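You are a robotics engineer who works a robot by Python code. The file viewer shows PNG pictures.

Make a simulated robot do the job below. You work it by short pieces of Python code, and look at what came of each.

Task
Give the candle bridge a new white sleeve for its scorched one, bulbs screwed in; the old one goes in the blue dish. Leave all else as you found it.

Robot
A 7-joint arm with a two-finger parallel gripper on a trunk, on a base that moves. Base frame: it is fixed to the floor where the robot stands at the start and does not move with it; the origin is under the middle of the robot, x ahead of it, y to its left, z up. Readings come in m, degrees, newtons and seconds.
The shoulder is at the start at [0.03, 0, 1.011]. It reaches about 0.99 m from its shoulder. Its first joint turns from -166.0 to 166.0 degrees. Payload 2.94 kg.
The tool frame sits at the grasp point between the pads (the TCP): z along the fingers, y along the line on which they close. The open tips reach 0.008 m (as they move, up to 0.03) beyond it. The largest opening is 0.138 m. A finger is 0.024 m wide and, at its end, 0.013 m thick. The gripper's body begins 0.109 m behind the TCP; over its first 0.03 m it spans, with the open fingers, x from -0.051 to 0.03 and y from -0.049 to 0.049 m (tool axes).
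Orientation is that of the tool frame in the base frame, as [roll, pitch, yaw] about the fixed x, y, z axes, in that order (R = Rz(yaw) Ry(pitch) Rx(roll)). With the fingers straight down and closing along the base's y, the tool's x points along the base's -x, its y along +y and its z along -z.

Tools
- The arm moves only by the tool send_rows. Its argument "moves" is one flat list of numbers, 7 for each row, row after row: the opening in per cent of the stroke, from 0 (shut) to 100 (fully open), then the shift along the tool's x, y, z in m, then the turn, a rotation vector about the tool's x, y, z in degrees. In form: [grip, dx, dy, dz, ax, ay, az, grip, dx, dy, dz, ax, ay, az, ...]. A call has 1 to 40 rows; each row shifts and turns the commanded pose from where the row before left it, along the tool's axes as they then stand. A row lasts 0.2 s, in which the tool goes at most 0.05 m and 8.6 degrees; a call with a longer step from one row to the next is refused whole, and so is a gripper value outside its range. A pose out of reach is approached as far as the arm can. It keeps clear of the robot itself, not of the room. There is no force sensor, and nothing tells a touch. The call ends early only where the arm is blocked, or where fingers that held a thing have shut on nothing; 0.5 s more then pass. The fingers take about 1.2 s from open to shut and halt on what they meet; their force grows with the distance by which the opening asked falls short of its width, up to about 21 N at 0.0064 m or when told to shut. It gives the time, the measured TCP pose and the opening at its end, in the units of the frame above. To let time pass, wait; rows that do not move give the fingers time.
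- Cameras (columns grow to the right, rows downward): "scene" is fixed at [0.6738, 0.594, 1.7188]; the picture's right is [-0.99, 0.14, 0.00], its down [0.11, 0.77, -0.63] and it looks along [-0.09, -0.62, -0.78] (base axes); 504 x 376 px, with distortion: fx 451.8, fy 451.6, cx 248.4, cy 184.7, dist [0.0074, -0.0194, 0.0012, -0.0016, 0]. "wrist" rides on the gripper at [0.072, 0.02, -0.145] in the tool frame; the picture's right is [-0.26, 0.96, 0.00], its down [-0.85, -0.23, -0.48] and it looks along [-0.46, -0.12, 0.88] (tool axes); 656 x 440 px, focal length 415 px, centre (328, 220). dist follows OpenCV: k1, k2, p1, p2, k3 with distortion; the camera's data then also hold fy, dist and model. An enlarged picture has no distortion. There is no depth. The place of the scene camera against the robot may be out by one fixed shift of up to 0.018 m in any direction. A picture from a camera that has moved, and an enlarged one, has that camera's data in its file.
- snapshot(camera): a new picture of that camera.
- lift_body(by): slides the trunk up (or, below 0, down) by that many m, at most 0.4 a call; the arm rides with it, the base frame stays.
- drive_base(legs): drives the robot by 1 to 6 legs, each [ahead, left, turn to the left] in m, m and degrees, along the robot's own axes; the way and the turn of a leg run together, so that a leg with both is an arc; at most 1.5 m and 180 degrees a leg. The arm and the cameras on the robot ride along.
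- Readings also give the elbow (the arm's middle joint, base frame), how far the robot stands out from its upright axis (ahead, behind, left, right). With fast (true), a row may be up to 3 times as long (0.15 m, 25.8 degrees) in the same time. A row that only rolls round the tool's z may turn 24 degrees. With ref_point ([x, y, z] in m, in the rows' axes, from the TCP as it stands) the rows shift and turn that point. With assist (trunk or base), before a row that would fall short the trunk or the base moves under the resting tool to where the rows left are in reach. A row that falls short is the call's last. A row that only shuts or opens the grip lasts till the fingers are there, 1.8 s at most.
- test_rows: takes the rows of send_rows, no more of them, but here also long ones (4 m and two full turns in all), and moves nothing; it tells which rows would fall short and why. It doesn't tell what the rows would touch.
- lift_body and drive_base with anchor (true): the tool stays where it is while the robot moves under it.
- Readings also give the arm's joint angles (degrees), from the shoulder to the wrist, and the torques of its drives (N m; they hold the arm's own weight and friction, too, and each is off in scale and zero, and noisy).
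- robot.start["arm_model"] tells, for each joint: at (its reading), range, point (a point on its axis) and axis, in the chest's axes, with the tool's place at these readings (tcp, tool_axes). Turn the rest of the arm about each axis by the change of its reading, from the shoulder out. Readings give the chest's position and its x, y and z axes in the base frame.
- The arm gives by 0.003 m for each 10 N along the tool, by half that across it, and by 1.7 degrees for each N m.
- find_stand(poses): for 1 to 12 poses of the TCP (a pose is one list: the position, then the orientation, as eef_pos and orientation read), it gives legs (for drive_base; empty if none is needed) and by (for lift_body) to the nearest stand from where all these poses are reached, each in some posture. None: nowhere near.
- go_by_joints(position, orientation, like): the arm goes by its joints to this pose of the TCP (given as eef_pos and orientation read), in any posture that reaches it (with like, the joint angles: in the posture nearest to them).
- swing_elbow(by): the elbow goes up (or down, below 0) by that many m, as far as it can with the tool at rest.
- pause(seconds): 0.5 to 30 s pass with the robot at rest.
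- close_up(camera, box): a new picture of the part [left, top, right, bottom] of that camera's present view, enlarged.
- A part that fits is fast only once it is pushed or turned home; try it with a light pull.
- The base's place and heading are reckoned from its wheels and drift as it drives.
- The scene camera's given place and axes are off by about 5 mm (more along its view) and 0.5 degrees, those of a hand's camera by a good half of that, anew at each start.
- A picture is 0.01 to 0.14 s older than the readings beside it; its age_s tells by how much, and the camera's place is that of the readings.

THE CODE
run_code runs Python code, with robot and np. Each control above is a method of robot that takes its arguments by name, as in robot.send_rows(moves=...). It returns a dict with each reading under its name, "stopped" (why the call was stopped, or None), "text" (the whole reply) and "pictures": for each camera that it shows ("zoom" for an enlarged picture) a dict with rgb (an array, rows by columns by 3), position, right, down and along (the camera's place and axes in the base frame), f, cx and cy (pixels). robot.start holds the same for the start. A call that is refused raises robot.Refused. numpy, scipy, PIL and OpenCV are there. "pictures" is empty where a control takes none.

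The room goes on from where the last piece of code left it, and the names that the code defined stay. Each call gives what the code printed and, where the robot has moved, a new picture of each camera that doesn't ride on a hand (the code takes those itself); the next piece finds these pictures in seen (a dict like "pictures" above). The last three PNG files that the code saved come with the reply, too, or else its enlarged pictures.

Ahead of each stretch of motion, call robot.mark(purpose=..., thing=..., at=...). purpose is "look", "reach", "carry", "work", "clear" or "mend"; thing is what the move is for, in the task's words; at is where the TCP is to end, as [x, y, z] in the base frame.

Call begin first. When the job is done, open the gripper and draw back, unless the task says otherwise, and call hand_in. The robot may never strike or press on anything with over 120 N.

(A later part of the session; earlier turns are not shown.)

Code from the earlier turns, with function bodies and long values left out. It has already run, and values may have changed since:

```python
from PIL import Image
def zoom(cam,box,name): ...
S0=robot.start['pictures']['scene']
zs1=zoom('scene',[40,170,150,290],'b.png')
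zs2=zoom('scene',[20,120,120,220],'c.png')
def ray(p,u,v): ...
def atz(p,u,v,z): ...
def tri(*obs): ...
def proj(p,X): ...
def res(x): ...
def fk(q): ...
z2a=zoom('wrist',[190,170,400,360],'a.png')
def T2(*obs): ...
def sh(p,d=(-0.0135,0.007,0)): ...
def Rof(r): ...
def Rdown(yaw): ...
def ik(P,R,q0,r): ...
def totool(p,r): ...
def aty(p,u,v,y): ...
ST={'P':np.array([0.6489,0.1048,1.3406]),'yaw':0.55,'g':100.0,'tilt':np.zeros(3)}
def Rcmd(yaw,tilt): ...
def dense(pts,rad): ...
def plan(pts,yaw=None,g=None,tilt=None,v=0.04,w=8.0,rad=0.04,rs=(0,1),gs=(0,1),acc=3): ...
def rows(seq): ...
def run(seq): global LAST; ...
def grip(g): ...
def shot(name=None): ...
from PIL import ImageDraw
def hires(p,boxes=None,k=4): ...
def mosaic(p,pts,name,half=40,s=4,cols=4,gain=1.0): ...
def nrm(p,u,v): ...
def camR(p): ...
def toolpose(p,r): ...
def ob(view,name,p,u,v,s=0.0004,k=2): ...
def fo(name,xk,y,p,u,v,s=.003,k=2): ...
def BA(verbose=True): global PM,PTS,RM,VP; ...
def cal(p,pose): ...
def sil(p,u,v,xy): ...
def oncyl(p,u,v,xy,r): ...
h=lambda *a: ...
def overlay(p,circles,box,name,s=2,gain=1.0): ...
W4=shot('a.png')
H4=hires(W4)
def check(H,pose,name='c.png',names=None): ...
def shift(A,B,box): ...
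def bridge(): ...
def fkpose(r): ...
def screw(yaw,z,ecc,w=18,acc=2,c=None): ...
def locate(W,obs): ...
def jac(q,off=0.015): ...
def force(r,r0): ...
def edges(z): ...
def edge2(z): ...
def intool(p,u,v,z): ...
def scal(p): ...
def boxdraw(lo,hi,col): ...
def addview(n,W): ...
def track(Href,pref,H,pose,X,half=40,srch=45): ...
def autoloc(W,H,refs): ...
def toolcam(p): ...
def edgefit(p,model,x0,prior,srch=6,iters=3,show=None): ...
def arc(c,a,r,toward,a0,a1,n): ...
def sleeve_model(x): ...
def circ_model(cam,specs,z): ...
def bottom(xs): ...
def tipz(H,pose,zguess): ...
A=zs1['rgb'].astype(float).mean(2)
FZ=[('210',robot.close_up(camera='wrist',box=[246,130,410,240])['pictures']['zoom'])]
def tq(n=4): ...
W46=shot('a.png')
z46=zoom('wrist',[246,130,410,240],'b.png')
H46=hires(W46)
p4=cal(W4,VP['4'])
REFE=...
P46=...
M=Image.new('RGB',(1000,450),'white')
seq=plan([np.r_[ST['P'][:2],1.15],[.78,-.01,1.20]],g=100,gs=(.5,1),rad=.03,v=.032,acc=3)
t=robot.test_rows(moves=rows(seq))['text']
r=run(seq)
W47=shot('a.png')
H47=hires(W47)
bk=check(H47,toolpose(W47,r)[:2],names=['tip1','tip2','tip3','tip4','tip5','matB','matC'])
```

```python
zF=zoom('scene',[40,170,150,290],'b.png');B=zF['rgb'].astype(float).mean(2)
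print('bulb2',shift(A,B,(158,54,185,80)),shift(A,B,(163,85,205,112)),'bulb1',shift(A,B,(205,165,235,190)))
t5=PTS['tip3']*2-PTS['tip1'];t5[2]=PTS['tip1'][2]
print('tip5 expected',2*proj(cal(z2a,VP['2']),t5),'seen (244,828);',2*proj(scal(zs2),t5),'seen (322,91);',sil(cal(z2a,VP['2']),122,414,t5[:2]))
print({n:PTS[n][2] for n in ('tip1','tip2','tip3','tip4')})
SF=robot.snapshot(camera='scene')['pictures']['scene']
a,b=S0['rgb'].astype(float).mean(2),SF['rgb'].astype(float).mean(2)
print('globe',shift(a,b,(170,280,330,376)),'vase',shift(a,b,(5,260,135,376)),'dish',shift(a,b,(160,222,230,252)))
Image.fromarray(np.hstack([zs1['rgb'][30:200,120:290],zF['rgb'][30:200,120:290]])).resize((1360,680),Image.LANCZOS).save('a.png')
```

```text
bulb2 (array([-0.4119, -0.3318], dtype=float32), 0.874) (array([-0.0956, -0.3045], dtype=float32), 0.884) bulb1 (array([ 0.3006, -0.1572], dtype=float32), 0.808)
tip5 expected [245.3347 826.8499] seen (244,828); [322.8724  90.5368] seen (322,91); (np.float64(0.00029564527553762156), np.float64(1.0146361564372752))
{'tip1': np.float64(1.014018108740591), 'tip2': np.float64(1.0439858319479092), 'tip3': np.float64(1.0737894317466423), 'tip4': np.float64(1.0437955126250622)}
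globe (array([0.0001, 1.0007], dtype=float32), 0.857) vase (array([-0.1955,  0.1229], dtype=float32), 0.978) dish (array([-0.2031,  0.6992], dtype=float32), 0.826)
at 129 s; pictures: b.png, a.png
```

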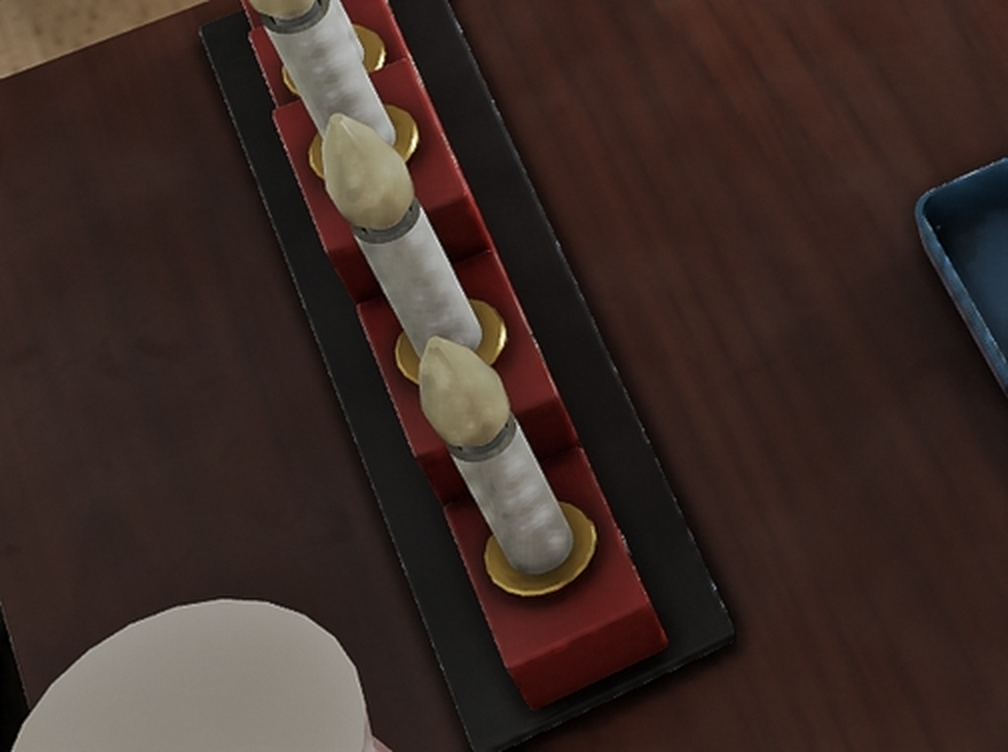

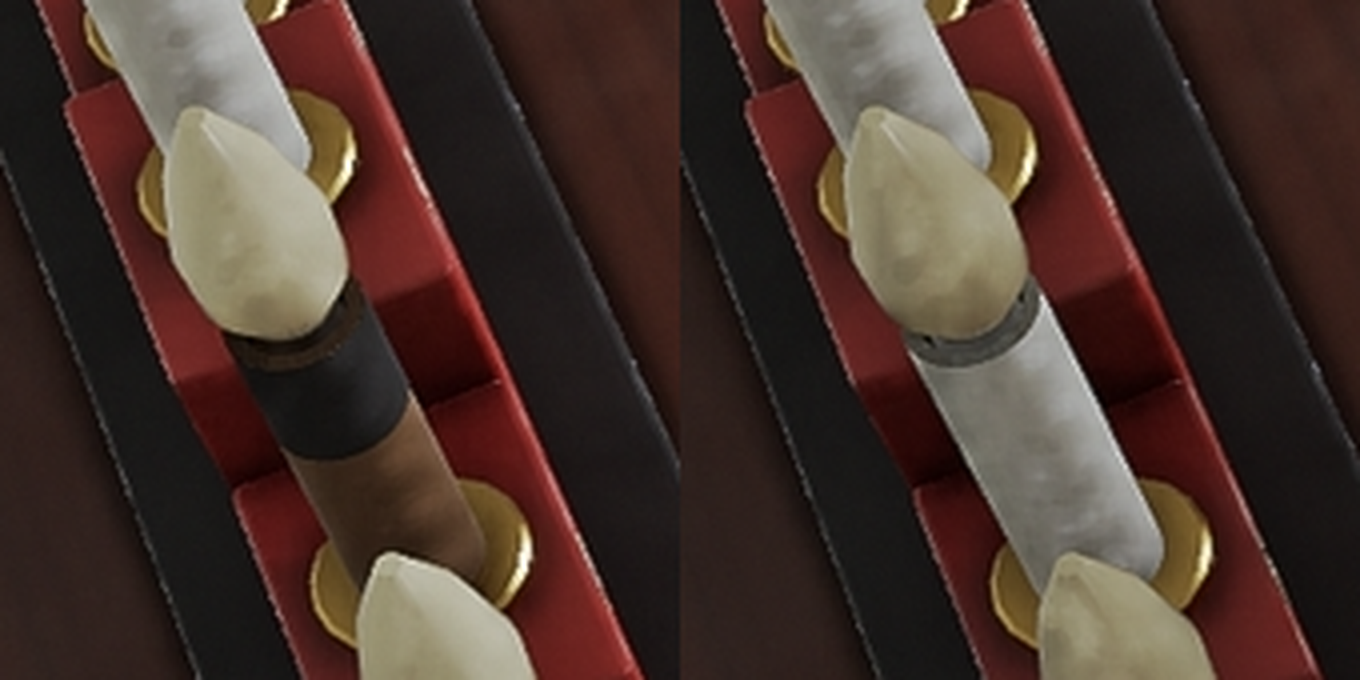

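Request:
hand_in()

```text
Handed in.
```

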